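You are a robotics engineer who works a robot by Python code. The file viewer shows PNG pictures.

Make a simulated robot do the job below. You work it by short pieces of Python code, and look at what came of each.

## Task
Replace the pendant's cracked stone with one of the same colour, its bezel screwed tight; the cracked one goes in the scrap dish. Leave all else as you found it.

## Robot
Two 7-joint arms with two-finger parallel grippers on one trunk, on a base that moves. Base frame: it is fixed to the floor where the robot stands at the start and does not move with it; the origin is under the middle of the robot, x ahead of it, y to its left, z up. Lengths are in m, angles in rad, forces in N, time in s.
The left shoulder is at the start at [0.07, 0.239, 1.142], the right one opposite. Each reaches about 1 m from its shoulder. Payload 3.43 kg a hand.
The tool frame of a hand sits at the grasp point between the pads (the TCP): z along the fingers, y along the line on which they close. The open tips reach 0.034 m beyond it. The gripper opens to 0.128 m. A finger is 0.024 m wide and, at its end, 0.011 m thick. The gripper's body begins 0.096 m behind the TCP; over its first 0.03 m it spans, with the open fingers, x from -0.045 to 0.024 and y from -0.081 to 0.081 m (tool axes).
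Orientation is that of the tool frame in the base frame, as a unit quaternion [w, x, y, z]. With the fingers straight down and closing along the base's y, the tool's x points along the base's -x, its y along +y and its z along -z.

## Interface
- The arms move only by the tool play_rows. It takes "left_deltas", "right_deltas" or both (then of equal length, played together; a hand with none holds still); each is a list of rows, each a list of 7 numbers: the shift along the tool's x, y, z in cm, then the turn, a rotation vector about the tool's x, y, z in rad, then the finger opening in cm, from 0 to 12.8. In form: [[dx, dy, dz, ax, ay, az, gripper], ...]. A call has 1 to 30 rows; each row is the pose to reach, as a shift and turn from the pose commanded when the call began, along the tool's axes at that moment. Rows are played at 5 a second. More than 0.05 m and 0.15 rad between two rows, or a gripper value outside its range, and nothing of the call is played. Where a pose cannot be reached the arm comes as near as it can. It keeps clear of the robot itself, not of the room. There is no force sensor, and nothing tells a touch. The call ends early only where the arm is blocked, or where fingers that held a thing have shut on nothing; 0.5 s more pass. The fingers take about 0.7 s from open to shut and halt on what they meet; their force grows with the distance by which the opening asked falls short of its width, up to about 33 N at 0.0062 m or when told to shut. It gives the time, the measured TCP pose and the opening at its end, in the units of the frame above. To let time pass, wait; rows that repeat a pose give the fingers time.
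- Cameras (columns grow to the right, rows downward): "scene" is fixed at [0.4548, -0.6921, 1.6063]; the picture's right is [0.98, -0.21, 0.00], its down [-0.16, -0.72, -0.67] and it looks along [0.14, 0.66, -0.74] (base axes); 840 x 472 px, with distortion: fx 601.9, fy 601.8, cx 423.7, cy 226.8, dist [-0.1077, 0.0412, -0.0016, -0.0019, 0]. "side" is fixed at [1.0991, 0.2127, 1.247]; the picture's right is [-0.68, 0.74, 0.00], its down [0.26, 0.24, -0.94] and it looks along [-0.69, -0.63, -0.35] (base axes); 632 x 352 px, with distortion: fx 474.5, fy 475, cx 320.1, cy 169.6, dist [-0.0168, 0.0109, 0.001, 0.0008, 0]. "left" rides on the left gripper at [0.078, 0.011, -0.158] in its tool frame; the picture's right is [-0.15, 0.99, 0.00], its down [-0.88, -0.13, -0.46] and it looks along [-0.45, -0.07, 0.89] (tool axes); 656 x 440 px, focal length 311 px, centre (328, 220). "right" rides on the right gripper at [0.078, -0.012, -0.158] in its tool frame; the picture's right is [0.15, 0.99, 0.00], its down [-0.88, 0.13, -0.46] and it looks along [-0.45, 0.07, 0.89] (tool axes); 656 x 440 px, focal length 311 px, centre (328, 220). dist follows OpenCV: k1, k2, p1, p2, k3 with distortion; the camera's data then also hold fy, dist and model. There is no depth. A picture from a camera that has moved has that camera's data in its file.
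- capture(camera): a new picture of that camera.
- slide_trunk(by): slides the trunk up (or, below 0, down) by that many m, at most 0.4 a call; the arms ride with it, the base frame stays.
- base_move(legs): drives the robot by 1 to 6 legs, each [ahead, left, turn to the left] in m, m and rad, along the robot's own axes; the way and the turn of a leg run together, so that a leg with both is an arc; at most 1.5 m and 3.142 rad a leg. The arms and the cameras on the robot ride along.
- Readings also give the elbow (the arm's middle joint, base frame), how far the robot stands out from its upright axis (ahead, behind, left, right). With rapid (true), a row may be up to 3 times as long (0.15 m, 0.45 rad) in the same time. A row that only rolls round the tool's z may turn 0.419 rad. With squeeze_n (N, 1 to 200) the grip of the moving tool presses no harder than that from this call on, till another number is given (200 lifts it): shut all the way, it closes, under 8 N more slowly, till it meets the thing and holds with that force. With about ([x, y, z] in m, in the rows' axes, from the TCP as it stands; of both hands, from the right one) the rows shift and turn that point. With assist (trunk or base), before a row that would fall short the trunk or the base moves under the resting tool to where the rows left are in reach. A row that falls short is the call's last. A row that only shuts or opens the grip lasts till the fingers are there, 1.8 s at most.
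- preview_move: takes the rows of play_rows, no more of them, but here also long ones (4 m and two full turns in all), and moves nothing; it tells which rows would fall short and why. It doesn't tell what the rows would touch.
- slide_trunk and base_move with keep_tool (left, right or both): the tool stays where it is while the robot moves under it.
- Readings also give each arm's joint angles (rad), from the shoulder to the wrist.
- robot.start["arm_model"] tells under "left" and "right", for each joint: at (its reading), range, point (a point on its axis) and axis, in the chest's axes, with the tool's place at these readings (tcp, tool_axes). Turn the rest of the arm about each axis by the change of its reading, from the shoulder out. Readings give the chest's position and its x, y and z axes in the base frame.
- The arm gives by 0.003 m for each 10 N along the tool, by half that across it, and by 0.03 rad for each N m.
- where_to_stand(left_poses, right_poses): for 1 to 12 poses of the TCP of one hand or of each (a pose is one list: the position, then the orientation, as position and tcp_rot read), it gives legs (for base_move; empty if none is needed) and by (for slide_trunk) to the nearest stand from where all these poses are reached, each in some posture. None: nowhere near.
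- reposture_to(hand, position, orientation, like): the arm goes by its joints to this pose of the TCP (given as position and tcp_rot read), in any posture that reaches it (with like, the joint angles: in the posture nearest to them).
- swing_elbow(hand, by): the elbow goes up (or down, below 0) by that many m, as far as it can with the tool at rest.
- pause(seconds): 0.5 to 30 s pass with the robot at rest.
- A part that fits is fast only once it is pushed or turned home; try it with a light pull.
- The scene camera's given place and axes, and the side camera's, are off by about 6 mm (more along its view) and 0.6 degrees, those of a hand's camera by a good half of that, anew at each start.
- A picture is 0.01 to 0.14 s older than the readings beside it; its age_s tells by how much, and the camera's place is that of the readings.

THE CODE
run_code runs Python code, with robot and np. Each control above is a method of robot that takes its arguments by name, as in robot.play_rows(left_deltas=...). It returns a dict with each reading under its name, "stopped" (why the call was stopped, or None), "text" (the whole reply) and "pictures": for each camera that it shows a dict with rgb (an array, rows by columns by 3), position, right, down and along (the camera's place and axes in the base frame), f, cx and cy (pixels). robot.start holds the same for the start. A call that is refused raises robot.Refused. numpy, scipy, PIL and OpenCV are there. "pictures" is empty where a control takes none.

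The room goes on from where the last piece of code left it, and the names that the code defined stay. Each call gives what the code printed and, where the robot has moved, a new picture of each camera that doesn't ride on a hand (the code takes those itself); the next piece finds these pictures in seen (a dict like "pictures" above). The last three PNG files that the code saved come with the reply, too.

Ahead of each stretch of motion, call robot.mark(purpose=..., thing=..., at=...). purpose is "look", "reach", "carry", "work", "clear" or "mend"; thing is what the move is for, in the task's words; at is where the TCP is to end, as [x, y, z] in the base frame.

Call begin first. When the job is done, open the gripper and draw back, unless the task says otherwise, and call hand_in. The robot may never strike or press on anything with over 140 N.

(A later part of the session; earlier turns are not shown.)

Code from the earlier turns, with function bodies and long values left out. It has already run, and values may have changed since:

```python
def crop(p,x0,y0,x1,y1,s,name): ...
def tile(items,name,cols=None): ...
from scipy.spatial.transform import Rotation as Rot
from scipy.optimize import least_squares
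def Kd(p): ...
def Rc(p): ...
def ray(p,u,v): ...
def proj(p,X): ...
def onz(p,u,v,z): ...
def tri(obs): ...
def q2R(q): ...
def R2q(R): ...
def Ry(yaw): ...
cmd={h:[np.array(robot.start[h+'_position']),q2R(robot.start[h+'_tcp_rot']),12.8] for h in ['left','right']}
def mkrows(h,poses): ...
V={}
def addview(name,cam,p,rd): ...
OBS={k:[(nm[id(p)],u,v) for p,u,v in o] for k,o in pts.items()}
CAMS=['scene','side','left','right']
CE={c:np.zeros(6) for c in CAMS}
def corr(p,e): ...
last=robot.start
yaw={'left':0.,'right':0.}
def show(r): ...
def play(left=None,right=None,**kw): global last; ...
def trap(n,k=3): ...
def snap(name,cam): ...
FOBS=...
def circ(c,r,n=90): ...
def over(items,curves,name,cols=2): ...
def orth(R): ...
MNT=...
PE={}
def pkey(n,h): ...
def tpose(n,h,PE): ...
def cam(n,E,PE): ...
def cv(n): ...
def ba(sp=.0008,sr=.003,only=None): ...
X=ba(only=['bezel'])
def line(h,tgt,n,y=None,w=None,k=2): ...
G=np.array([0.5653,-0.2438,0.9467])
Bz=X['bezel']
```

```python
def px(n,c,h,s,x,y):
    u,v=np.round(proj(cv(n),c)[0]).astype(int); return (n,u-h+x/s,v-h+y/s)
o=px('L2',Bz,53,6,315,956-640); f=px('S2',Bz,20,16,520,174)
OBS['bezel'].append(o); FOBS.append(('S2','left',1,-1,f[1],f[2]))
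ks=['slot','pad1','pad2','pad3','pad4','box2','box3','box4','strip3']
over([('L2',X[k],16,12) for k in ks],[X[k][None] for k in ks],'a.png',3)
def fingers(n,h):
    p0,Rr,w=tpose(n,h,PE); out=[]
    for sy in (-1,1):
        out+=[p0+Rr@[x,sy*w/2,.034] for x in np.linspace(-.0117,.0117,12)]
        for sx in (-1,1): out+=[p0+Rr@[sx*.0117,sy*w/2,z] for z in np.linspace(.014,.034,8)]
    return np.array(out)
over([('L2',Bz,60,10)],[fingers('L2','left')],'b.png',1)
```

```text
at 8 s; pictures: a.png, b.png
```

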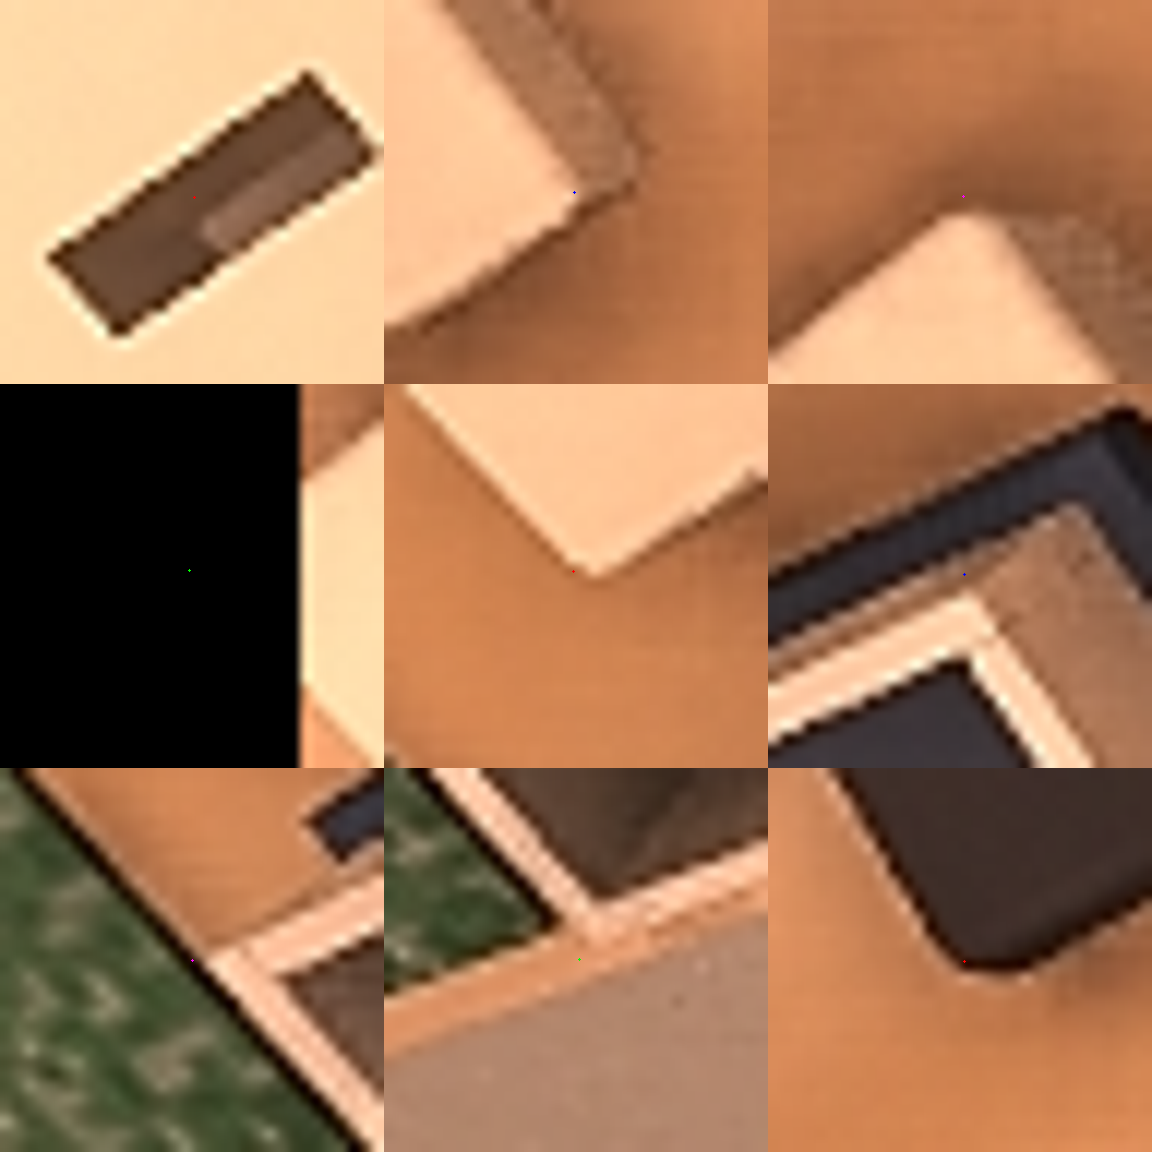

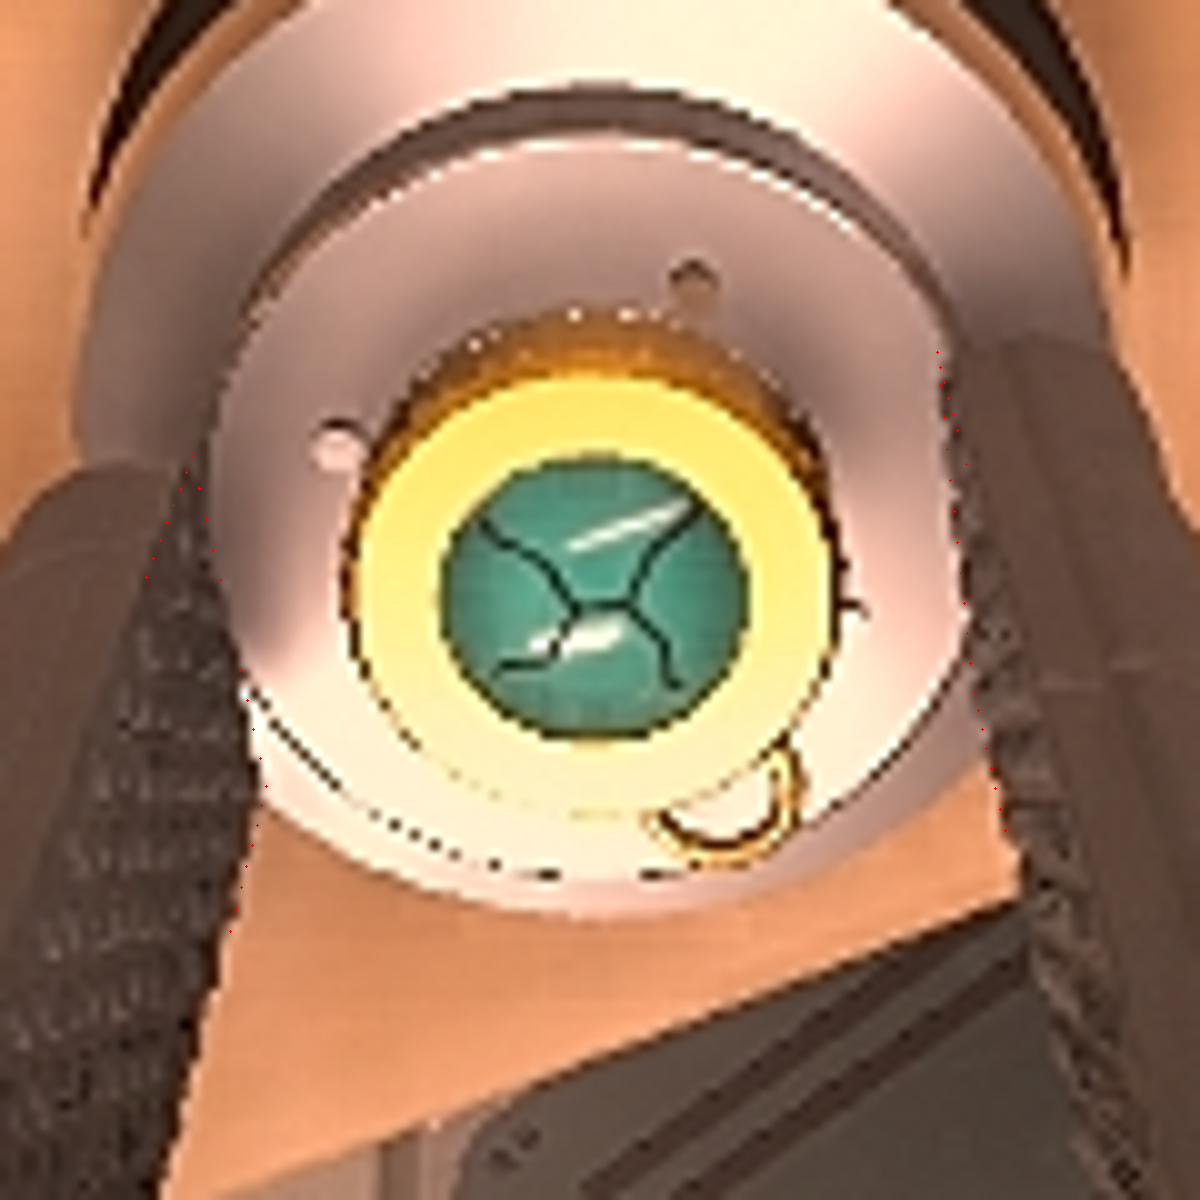

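```python
for k,x,y in [('slot',213,205),('pad1',586-384,198),('pad2',972-768,203),('pad4',592-384,586-384),('box2',975-768,590-384),('box3',203,963-768),('box4',592-384,950-768)]:
    OBS[k].append(px('L2',X[k],16,12,x,y))
FOBS[:]=[f for f in FOBS if not(f[0]=='L1' and f[2]==1 and f[3]==1)]
X=ba(only=['bezel','loop'])
p0,Rr,w=tpose('L2','left',PE); print(Rr.T@(X['bezel']-p0),Rr.T@(X['loop']-p0),X['bezel']-p0)
```

```text
scene [ 0.0041  0.001   0.0031 -0.0005 -0.0101  0.0057]
side [-0.0013  0.0004  0.0047 -0.0014  0.0032 -0.0038]
left [ 0.0047 -0.0004  0.0066  0.0005 -0.0019  0.    ]
right [-0.0025 -0.0032 -0.0051  0.0003 -0.004   0.0023]
left [ 0.5644 -0.2422  0.9479] [ 0.0002 -0.0002  0.0002  0.0012  0.     -0.0012]
left [ 0.565  -0.2443  0.9774] [-0.0007  0.      0.0007 -0.0021  0.0009  0.0031]
left [ 0.6185 -0.0564  1.1553] [ 0.0005 -0.0005 -0.0003 -0.0012  0.0001  0.0002]
right [ 0.3865 -0.4211  1.064 ] [-0.0001  0.0007 -0.0006  0.0014 -0.0005  0.0016]
finger [0.0116 0.034 ] cost 53.642275013129726 240
bezel [ 0.5653 -0.2437  0.9206] [0.0005 0.0005 0.0009]
loop [ 0.5456 -0.238   0.9101] [0.0006 0.0006 0.0009]
  res box2 L1 [-0.078   1.5281]
  res strip1 S0 [ 0.7808 -0.151 ]
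  res box2 S0 [-0.0453  0.8006]
  res strip3 L0 [-0.8827  0.0928]
  res loop D0 [-0.8478 -0.0628]
[0.0013 0.0008 0.0275] [-0.0185  0.0065  0.038 ] [ 0.0008 -0.0013 -0.0275]
at 8 s; pictures: none, as the robot has not moved
```

```python
G=G+[.0006,-.0009,0]
robot.mark(purpose='work',thing="pendant's bezel",at=list(map(float,G)))
PITCH=.002
def scr(y): return G+[0,0,PITCH*(y+3.7)/(2*np.pi)]
poses=[(G,Ry(-3.7),3.8),(G,Ry(-3.7),0)]+[(scr(y),Ry(y),0) for y in [-3.62,-3.5,-3.38,-3.28]]
r=play(left=poses,squeeze_n=25); yaw['left']=-3.28
def look(i,c=None,h='left',curves=[],name='a.png'):
    c=X['bezel'] if c is None else c
    for a,b in [('L','left'),('S','scene'),('D','side'),('R','right')]: snap(a+str(i),b)
    over([('S%d'%i,c,32,10),('D%d'%i,c,20,16),('L%d'%i,c,*((53,6) if h=='left' else (32,10))),('R%d'%i,c,*((53,6) if h=='right' else (32,10)))],curves,name)
look(3,curves=[circ(X['bezel'],.01,30),X['loop'][None]])
```

```text
left [ 0.5669 -0.2435  0.9484] w 0.0306 dp [0.001  0.0012 0.0016] dR [-0.0019  0.0021 -0.0016] tip [ 0.5668 -0.2436  0.9144] [1.599, -0.291, -1.475, 1.101, 1.552, -1.656, -1.888]
right [ 0.3868 -0.4202  1.064 ] w 0.128 dp [0.0003 0.0009 0.    ] dR [0.002 0.    0.   ] tip [ 0.3868 -0.4201  1.03  ] [1.452, 1.347, -0.901, 2.264, -1.216, 2.007, -2.154]
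t 10.4 stopped None chest [0.0047, -0.004, 1.1433]
at 10 s; pictures: scene, side, a.png
```

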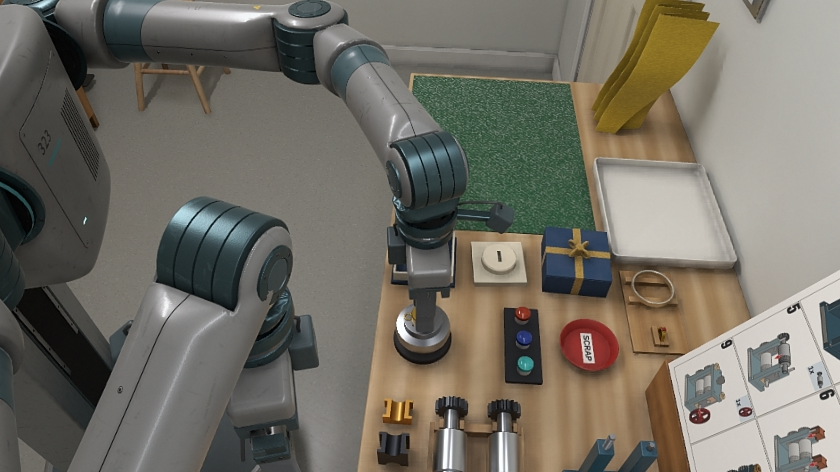

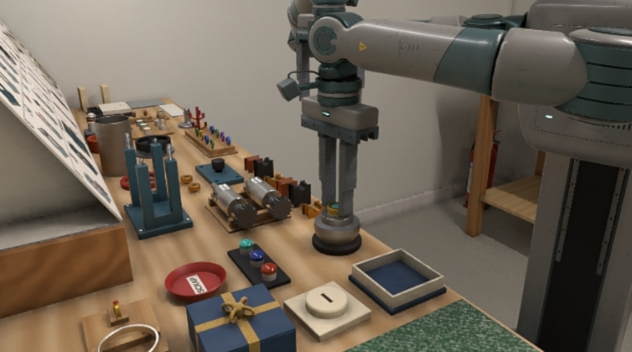

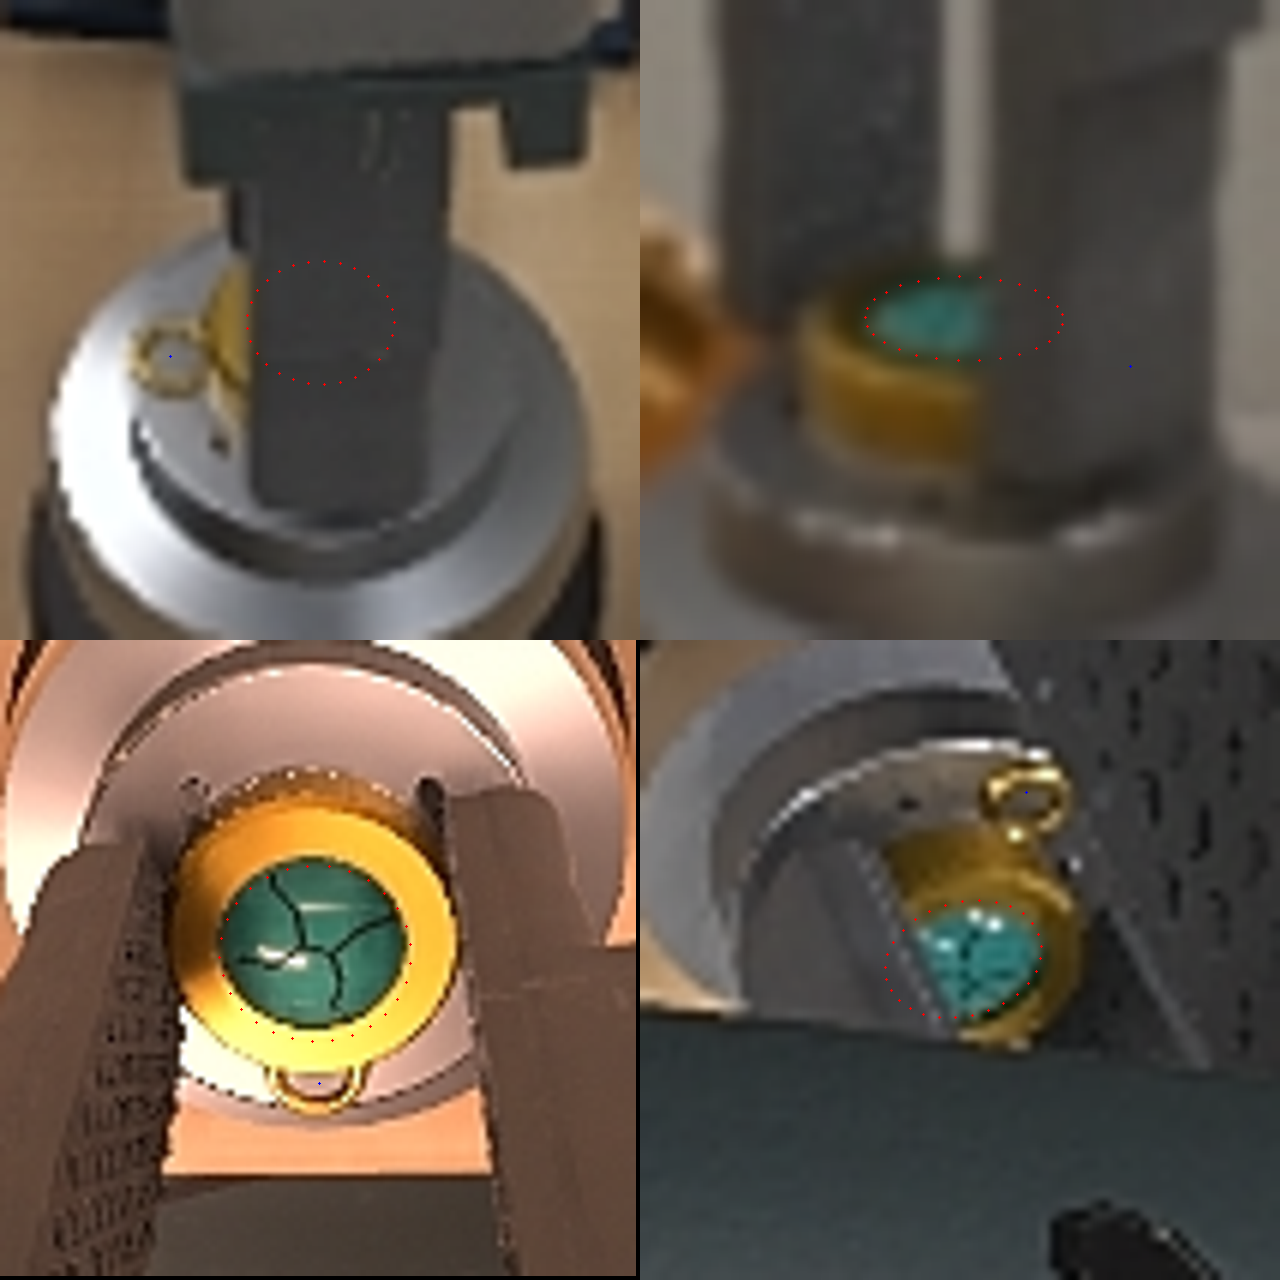

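```python
robot.mark(purpose='work',thing="pendant's bezel",at=list(map(float,scr(1.5))))
poses=[(scr(y),Ry(y),0) for y in -3.28+(1.5+3.28)*trap(20)]
try:
    r=play(left=poses); yaw['left']=1.5
    print(r["left joints allow a turn about the tool's z of"])
    look(4,curves=[circ(X['bezel'],.01,30),X['loop'][None]])
except robot.Refused as e: print(e)
```

```text
left [ 0.566  -0.2435  0.9497] w 0.0306 dp [0.0001 0.0012 0.0013] dR [ 0.0016  0.0042 -0.0027] tip [ 0.5659 -0.2434  0.9157] [1.621, -0.295, -1.497, 1.093, 1.588, -1.642, 2.887]
right [ 0.3866 -0.4202  1.0641] w 0.128 dp [0.0001 0.0009 0.0001] dR [0.002 0.    0.   ] tip [ 0.3866 -0.4201  1.0301] [1.461, 1.342, -0.897, 2.26, -1.21, 2.016, -2.15]
t 14.9 stopped None chest [0.0045, -0.0031, 1.1402]
[5.76, 0.0]
at 15 s; pictures: scene, side, a.png
```

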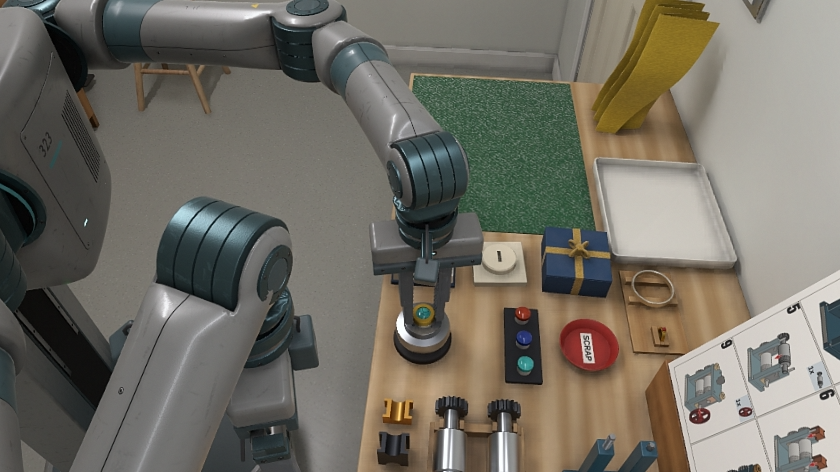

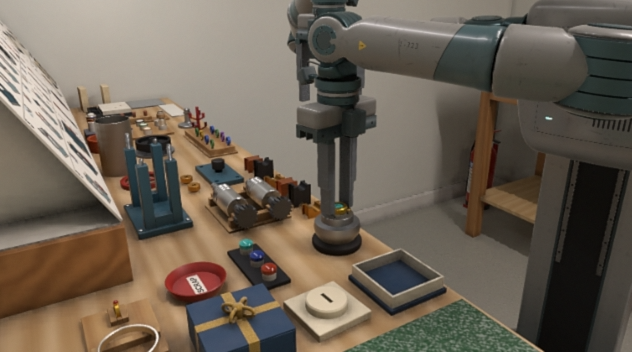

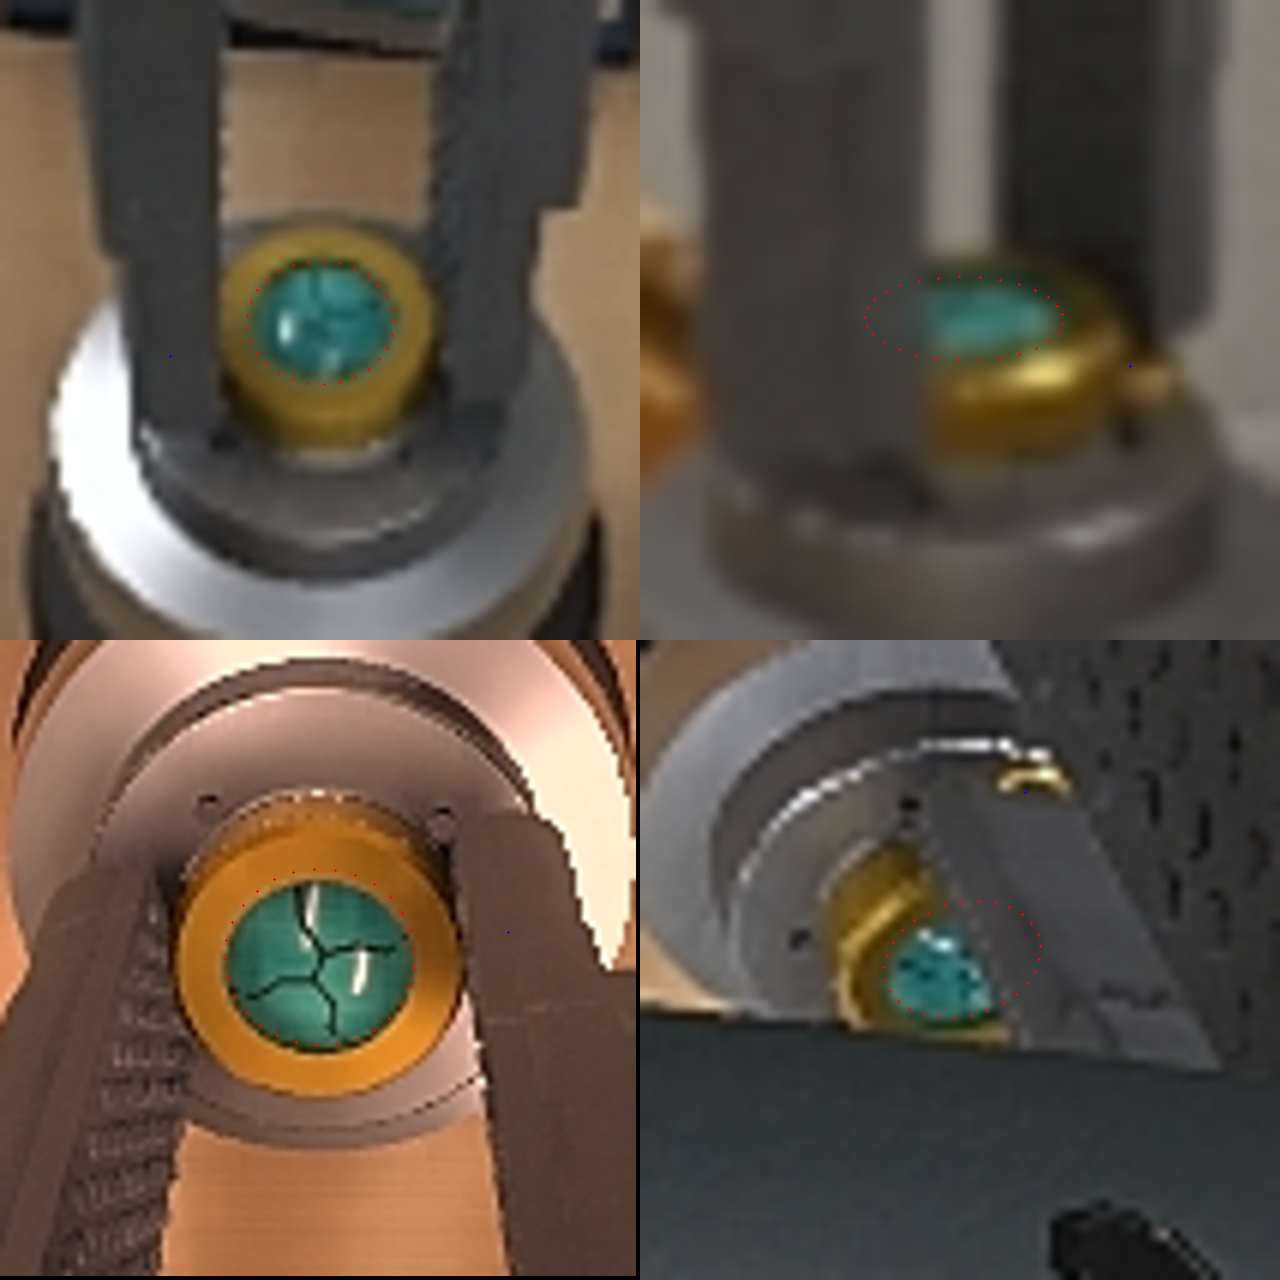

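```python
g=lambda n:V[n]['p']
tile([(g('S0'),423,315,18,14),(g('D0'),337,208,18,14),(g('L3'),322,195,42,6),(g('S4'),423,315,18,14),(g('D4'),337,208,18,14),(g('L4'),322,195,42,6)],'a.png',3)
def avg(c,n=8): return np.mean([robot.capture(camera=c)['pictures'][c]['rgb'].astype(float) for i in range(n)],0)
for n in ['S0','S4']:
    a=g(n)['rgb'].astype(float)[298:332,421:426].mean(1); print(n,np.round(a[:,0]-a[:,2]).astype(int))
for n in ['D0','D4']:
    a=g(n)['rgb'].astype(float)[198:220,337:341].mean(1); print(n,np.round(a[:,0]-a[:,2]).astype(int))
```

```text
S0 [ 60  61  58  48  35  41  70  92  75  15 -49 -85 -94 -93 -90 -90 -90 -90
 -86 -71 -27  39  91 109 104  92  81  68  46  21   6   3   3   4]
S4 [ 51  51  49  41  33  44  71  86  65  14 -35 -62 -67 -65 -61 -58 -57 -56
 -53 -37   0  48  79  90  90  82  71  56  33  15   7   6   7   8]
D0 [ 19  20  23  29  23  -6 -48 -75 -76 -42  17  72 100 100  90  76  58  37
  24  20  20  20]
D4 [ 11  11  14  21  20  -1 -30 -48 -42 -10  38  75  88  82  73  62  45  29
  18  14  12  13]
at 15 s; pictures: a.png
```

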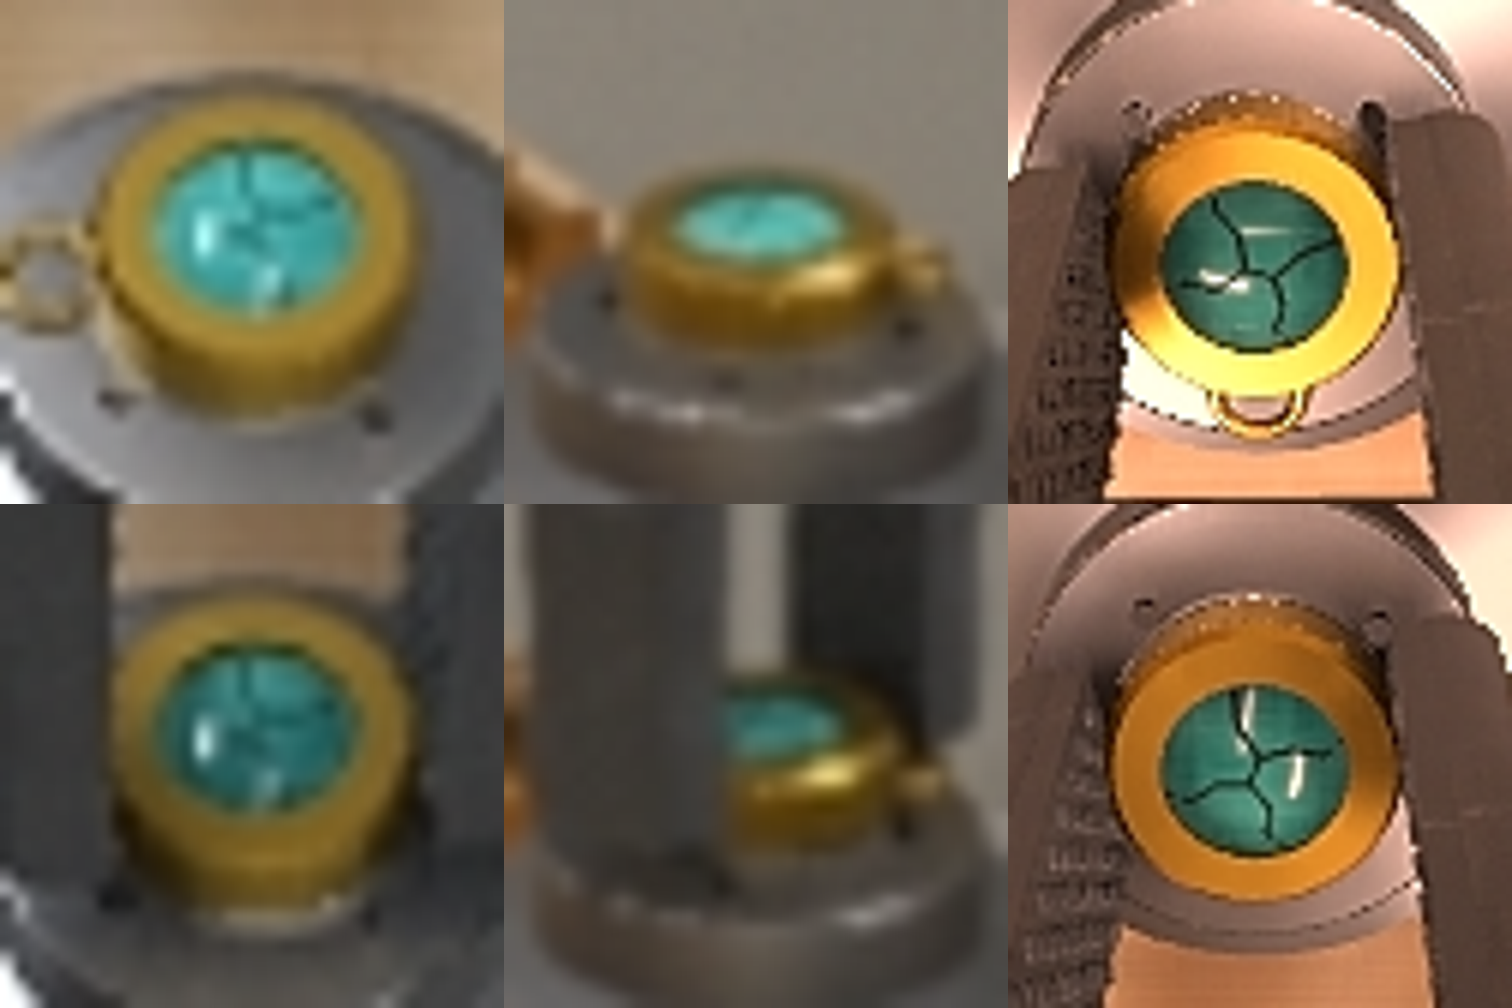

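```python
t=scr(1.5)+[0,0,.002]
robot.mark(purpose='work',thing="pendant's bezel",at=list(map(float,t)))
r=play(left=[(t,Ry(1.5),0)])
look(5)
tile([(g('S4'),423,315,18,14),(g('D4'),337,208,18,14),(g('L4'),322,195,42,6),(g('S5'),423,315,18,14),(g('D5'),337,208,18,14),(g('L5'),322,195,42,6)],'a.png',3)
def prof(*ids):
    for i in ids:
        a=g('S%d'%i)['rgb'].astype(float)[302:330,421:426].mean(1); print('S',i,list(map(int,a[:,0]-a[:,2])))
    for i in ids:
        a=g('D%d'%i)['rgb'].astype(float)[198:220,337:341].mean(1); print('D',i,list(map(int,a[:,0]-a[:,2])))
prof(0,4,5)
```

```text
left [ 0.566  -0.2436  0.9497] w 0.0306 dp [ 0.0001  0.0011 -0.0007] dR [ 0.0016  0.0042 -0.0027] tip [ 0.5659 -0.2435  0.9157] [1.621, -0.295, -1.497, 1.093, 1.588, -1.644, 2.887]
right [ 0.3868 -0.4202  1.064 ] w 0.128 dp [0.0003 0.0009 0.    ] dR [0.002 0.    0.   ] tip [ 0.3868 -0.4201  1.03  ] [1.461, 1.342, -0.897, 2.26, -1.21, 2.016, -2.15]
t 15.3 stopped None chest [0.0046, -0.0032, 1.1401]
S 0 [35, 40, 69, 92, 74, 14, -49, -84, -94, -93, -90, -89, -89, -89, -86, -70, -26, 38, 90, 109, 103, 92, 81, 68, 46, 20, 6, 3]
S 4 [33, 44, 70, 85, 65, 14, -34, -61, -67, -64, -61, -57, -56, -56, -53, -37, 0, 47, 79, 90, 89, 81, 70, 55, 33, 15, 7, 6]
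S 5 [34, 45, 71, 85, 64, 13, -35, -61, -66, -64, -61, -59, -58, -57, -53, -37, 0, 48, 80, 91, 89, 81, 70, 54, 34, 15, 8, 7]
D 0 [18, 19, 22, 28, 23, -5, -47, -75, -75, -42, 16, 72, 100, 100, 90, 76, 57, 37, 24, 19, 20, 19]
D 4 [11, 11, 14, 21, 19, -1, -30, -48, -42, -10, 37, 75, 87, 82, 73, 61, 44, 28, 18, 14, 12, 12]
D 5 [10, 12, 16, 22, 20, 0, -28, -47, -42, -10, 39, 76, 87, 82, 72, 60, 43, 28, 18, 14, 13, 13]
at 15 s; pictures: scene, side, a.png
```

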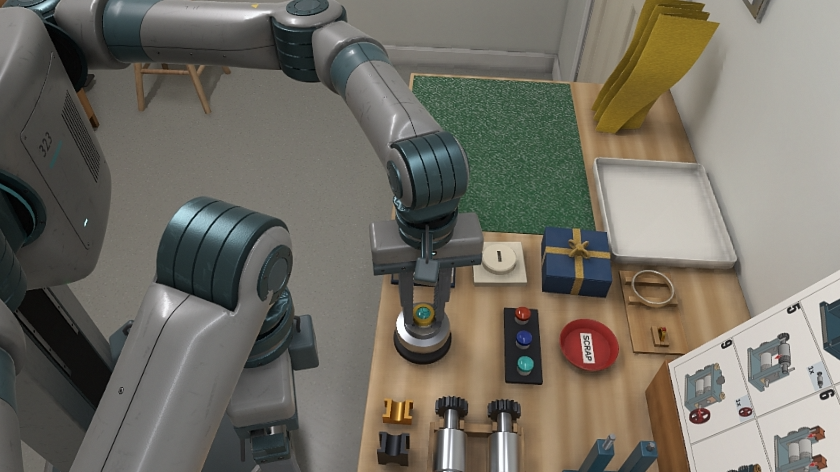

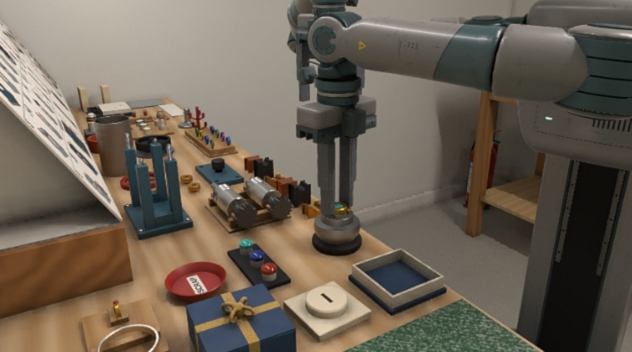

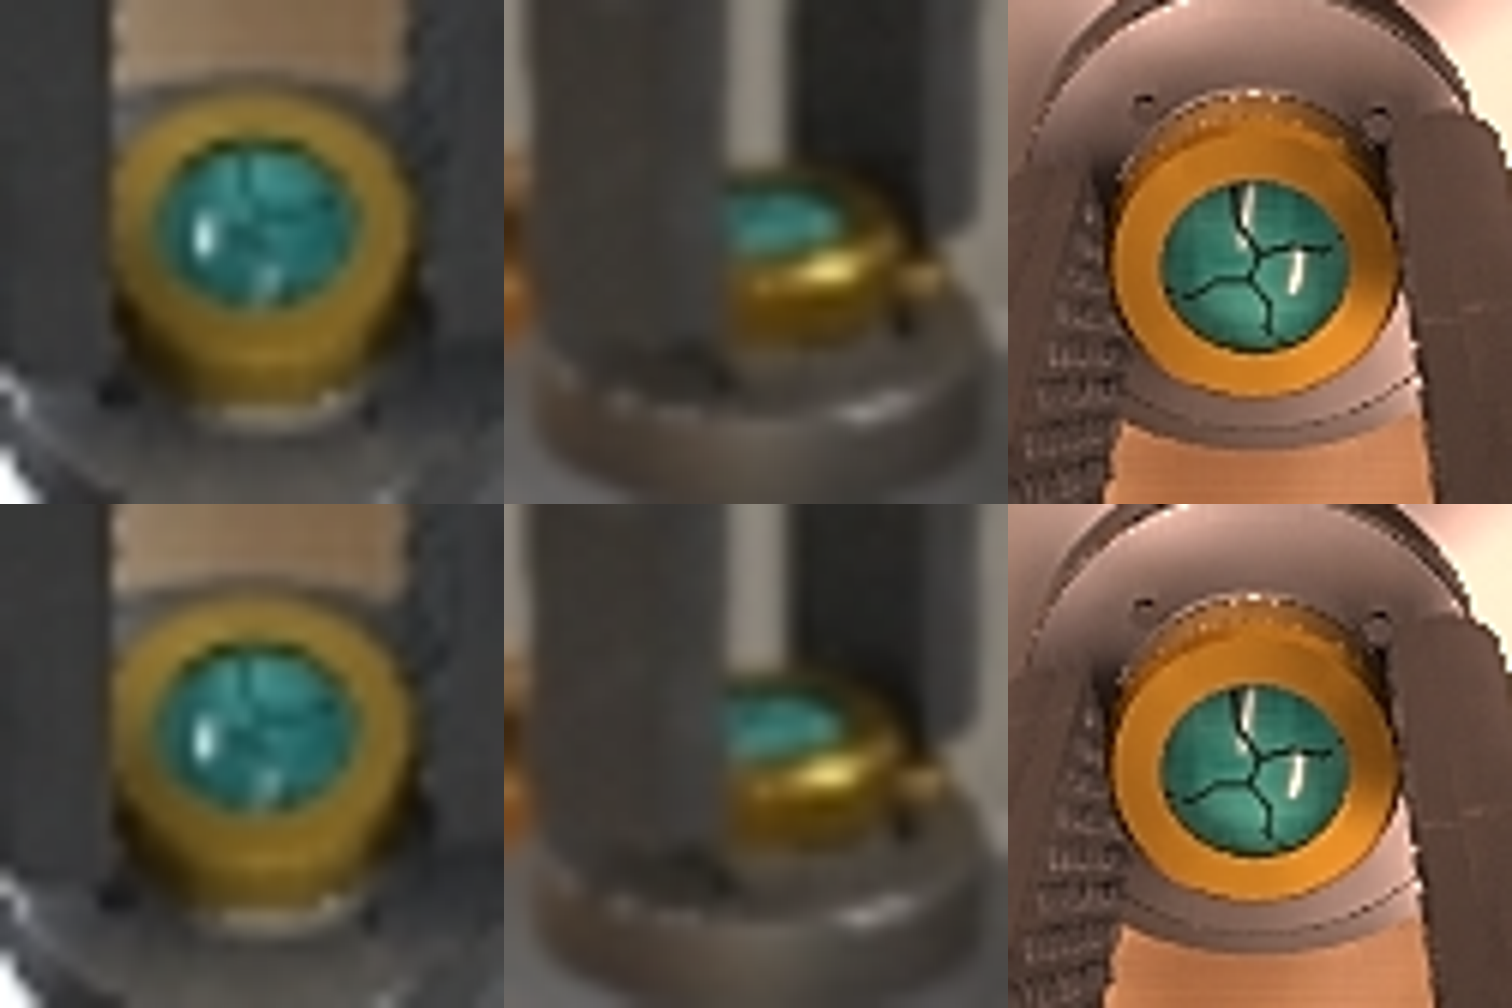

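```python
G1=G+[0,0,.0006]
robot.mark(purpose='work',thing="pendant's bezel",at=list(map(float,G1)))
poses=[(G1,Ry(1.5),0),(G1,Ry(1.5),4.4)]+[(G1,Ry(y),4.4) for y in 1.5-5.2*trap(16)]+[(G1,Ry(-3.7),0)]
r=play(left=poses)
look(6,name='b.png')
robot.mark(purpose='work',thing="pendant's bezel",at=list(map(float,G1+[0,0,.003])))
poses=[(G1+[0,0,.0006*s+.0024*min(1,s*2)],Ry(-3.7+5.2*s),0) for s in trap(19)]
r=play(left=poses); yaw['left']=1.5
look(7,name='c.png')
tile([(g('S5'),423,315,18,14),(g('D5'),337,208,18,14),(g('L6'),322,195,42,6),(g('S7'),423,315,18,14),(g('D7'),337,208,18,14),(g('L7'),322,195,42,6)],'a.png',3)
prof(0,5,7)
```

```text
left [ 0.5654 -0.2437  0.9481] w 0.0306 dp [-0.0005  0.001   0.0008] dR [-0.0006 -0.0019  0.001 ] tip [ 0.5655 -0.2437  0.9141] [1.609, -0.291, -1.492, 1.105, 1.569, -1.644, -2.302]
right [ 0.3868 -0.4203  1.064 ] w 0.128 dp [0.0003 0.0008 0.    ] dR [0.002 0.    0.   ] tip [ 0.3868 -0.4202  1.03  ] [1.454, 1.346, -0.899, 2.264, -1.215, 2.009, -2.154]
t 20.6 stopped None chest [0.0042, -0.0029, 1.1432]
left [ 0.5655 -0.2437  0.9483] w 0.0306 dp [-0.0004  0.001  -0.002 ] dR [0.0001 0.0028 0.0043] tip [ 0.5654 -0.2437  0.9143] [1.62, -0.29, -1.496, 1.105, 1.583, -1.641, 2.899]
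right [ 0.3871 -0.4204  1.0638] w 0.128 dp [ 0.0006  0.0007 -0.0002] dR [0.002 0.    0.   ] tip [ 0.3871 -0.4203  1.0298] [1.459, 1.344, -0.897, 2.262, -1.21, 2.014, -2.15]
t 24.9 stopped None chest [0.0043, -0.0046, 1.1404]
S 0 [35, 40, 69, 92, 74, 14, -49, -84, -94, -93, -90, -89, -89, -89, -86, -70, -26, 38, 90, 109, 103, 92, 81, 68, 46, 20, 6, 3]
S 5 [34, 45, 71, 85, 64, 13, -35, -61, -66, -64, -61, -59, -58, -57, -53, -37, 0, 48, 80, 91, 89, 81, 70, 54, 34, 15, 8, 7]
S 7 [36, 50, 77, 86, 59, 9, -36, -59, -65, -63, -60, -58, -56, -55, -50, -29, 10, 57, 85, 93, 92, 84, 75, 58, 33, 13, 5, 5]
D 0 [18, 19, 22, 28, 23, -5, -47, -75, -75, -42, 16, 72, 100, 100, 90, 76, 57, 37, 24, 19, 20, 19]
D 5 [10, 12, 16, 22, 20, 0, -28, -47, -42, -10, 39, 76, 87, 82, 72, 60, 43, 28, 18, 14, 13, 13]
D 7 [11, 13, 17, 22, 17, -5, -31, -43, -31, 6, 52, 81, 87, 82, 74, 61, 42, 25, 15, 11, 10, 11]
at 25 s; pictures: scene, side, b.png, c.png, a.png
```

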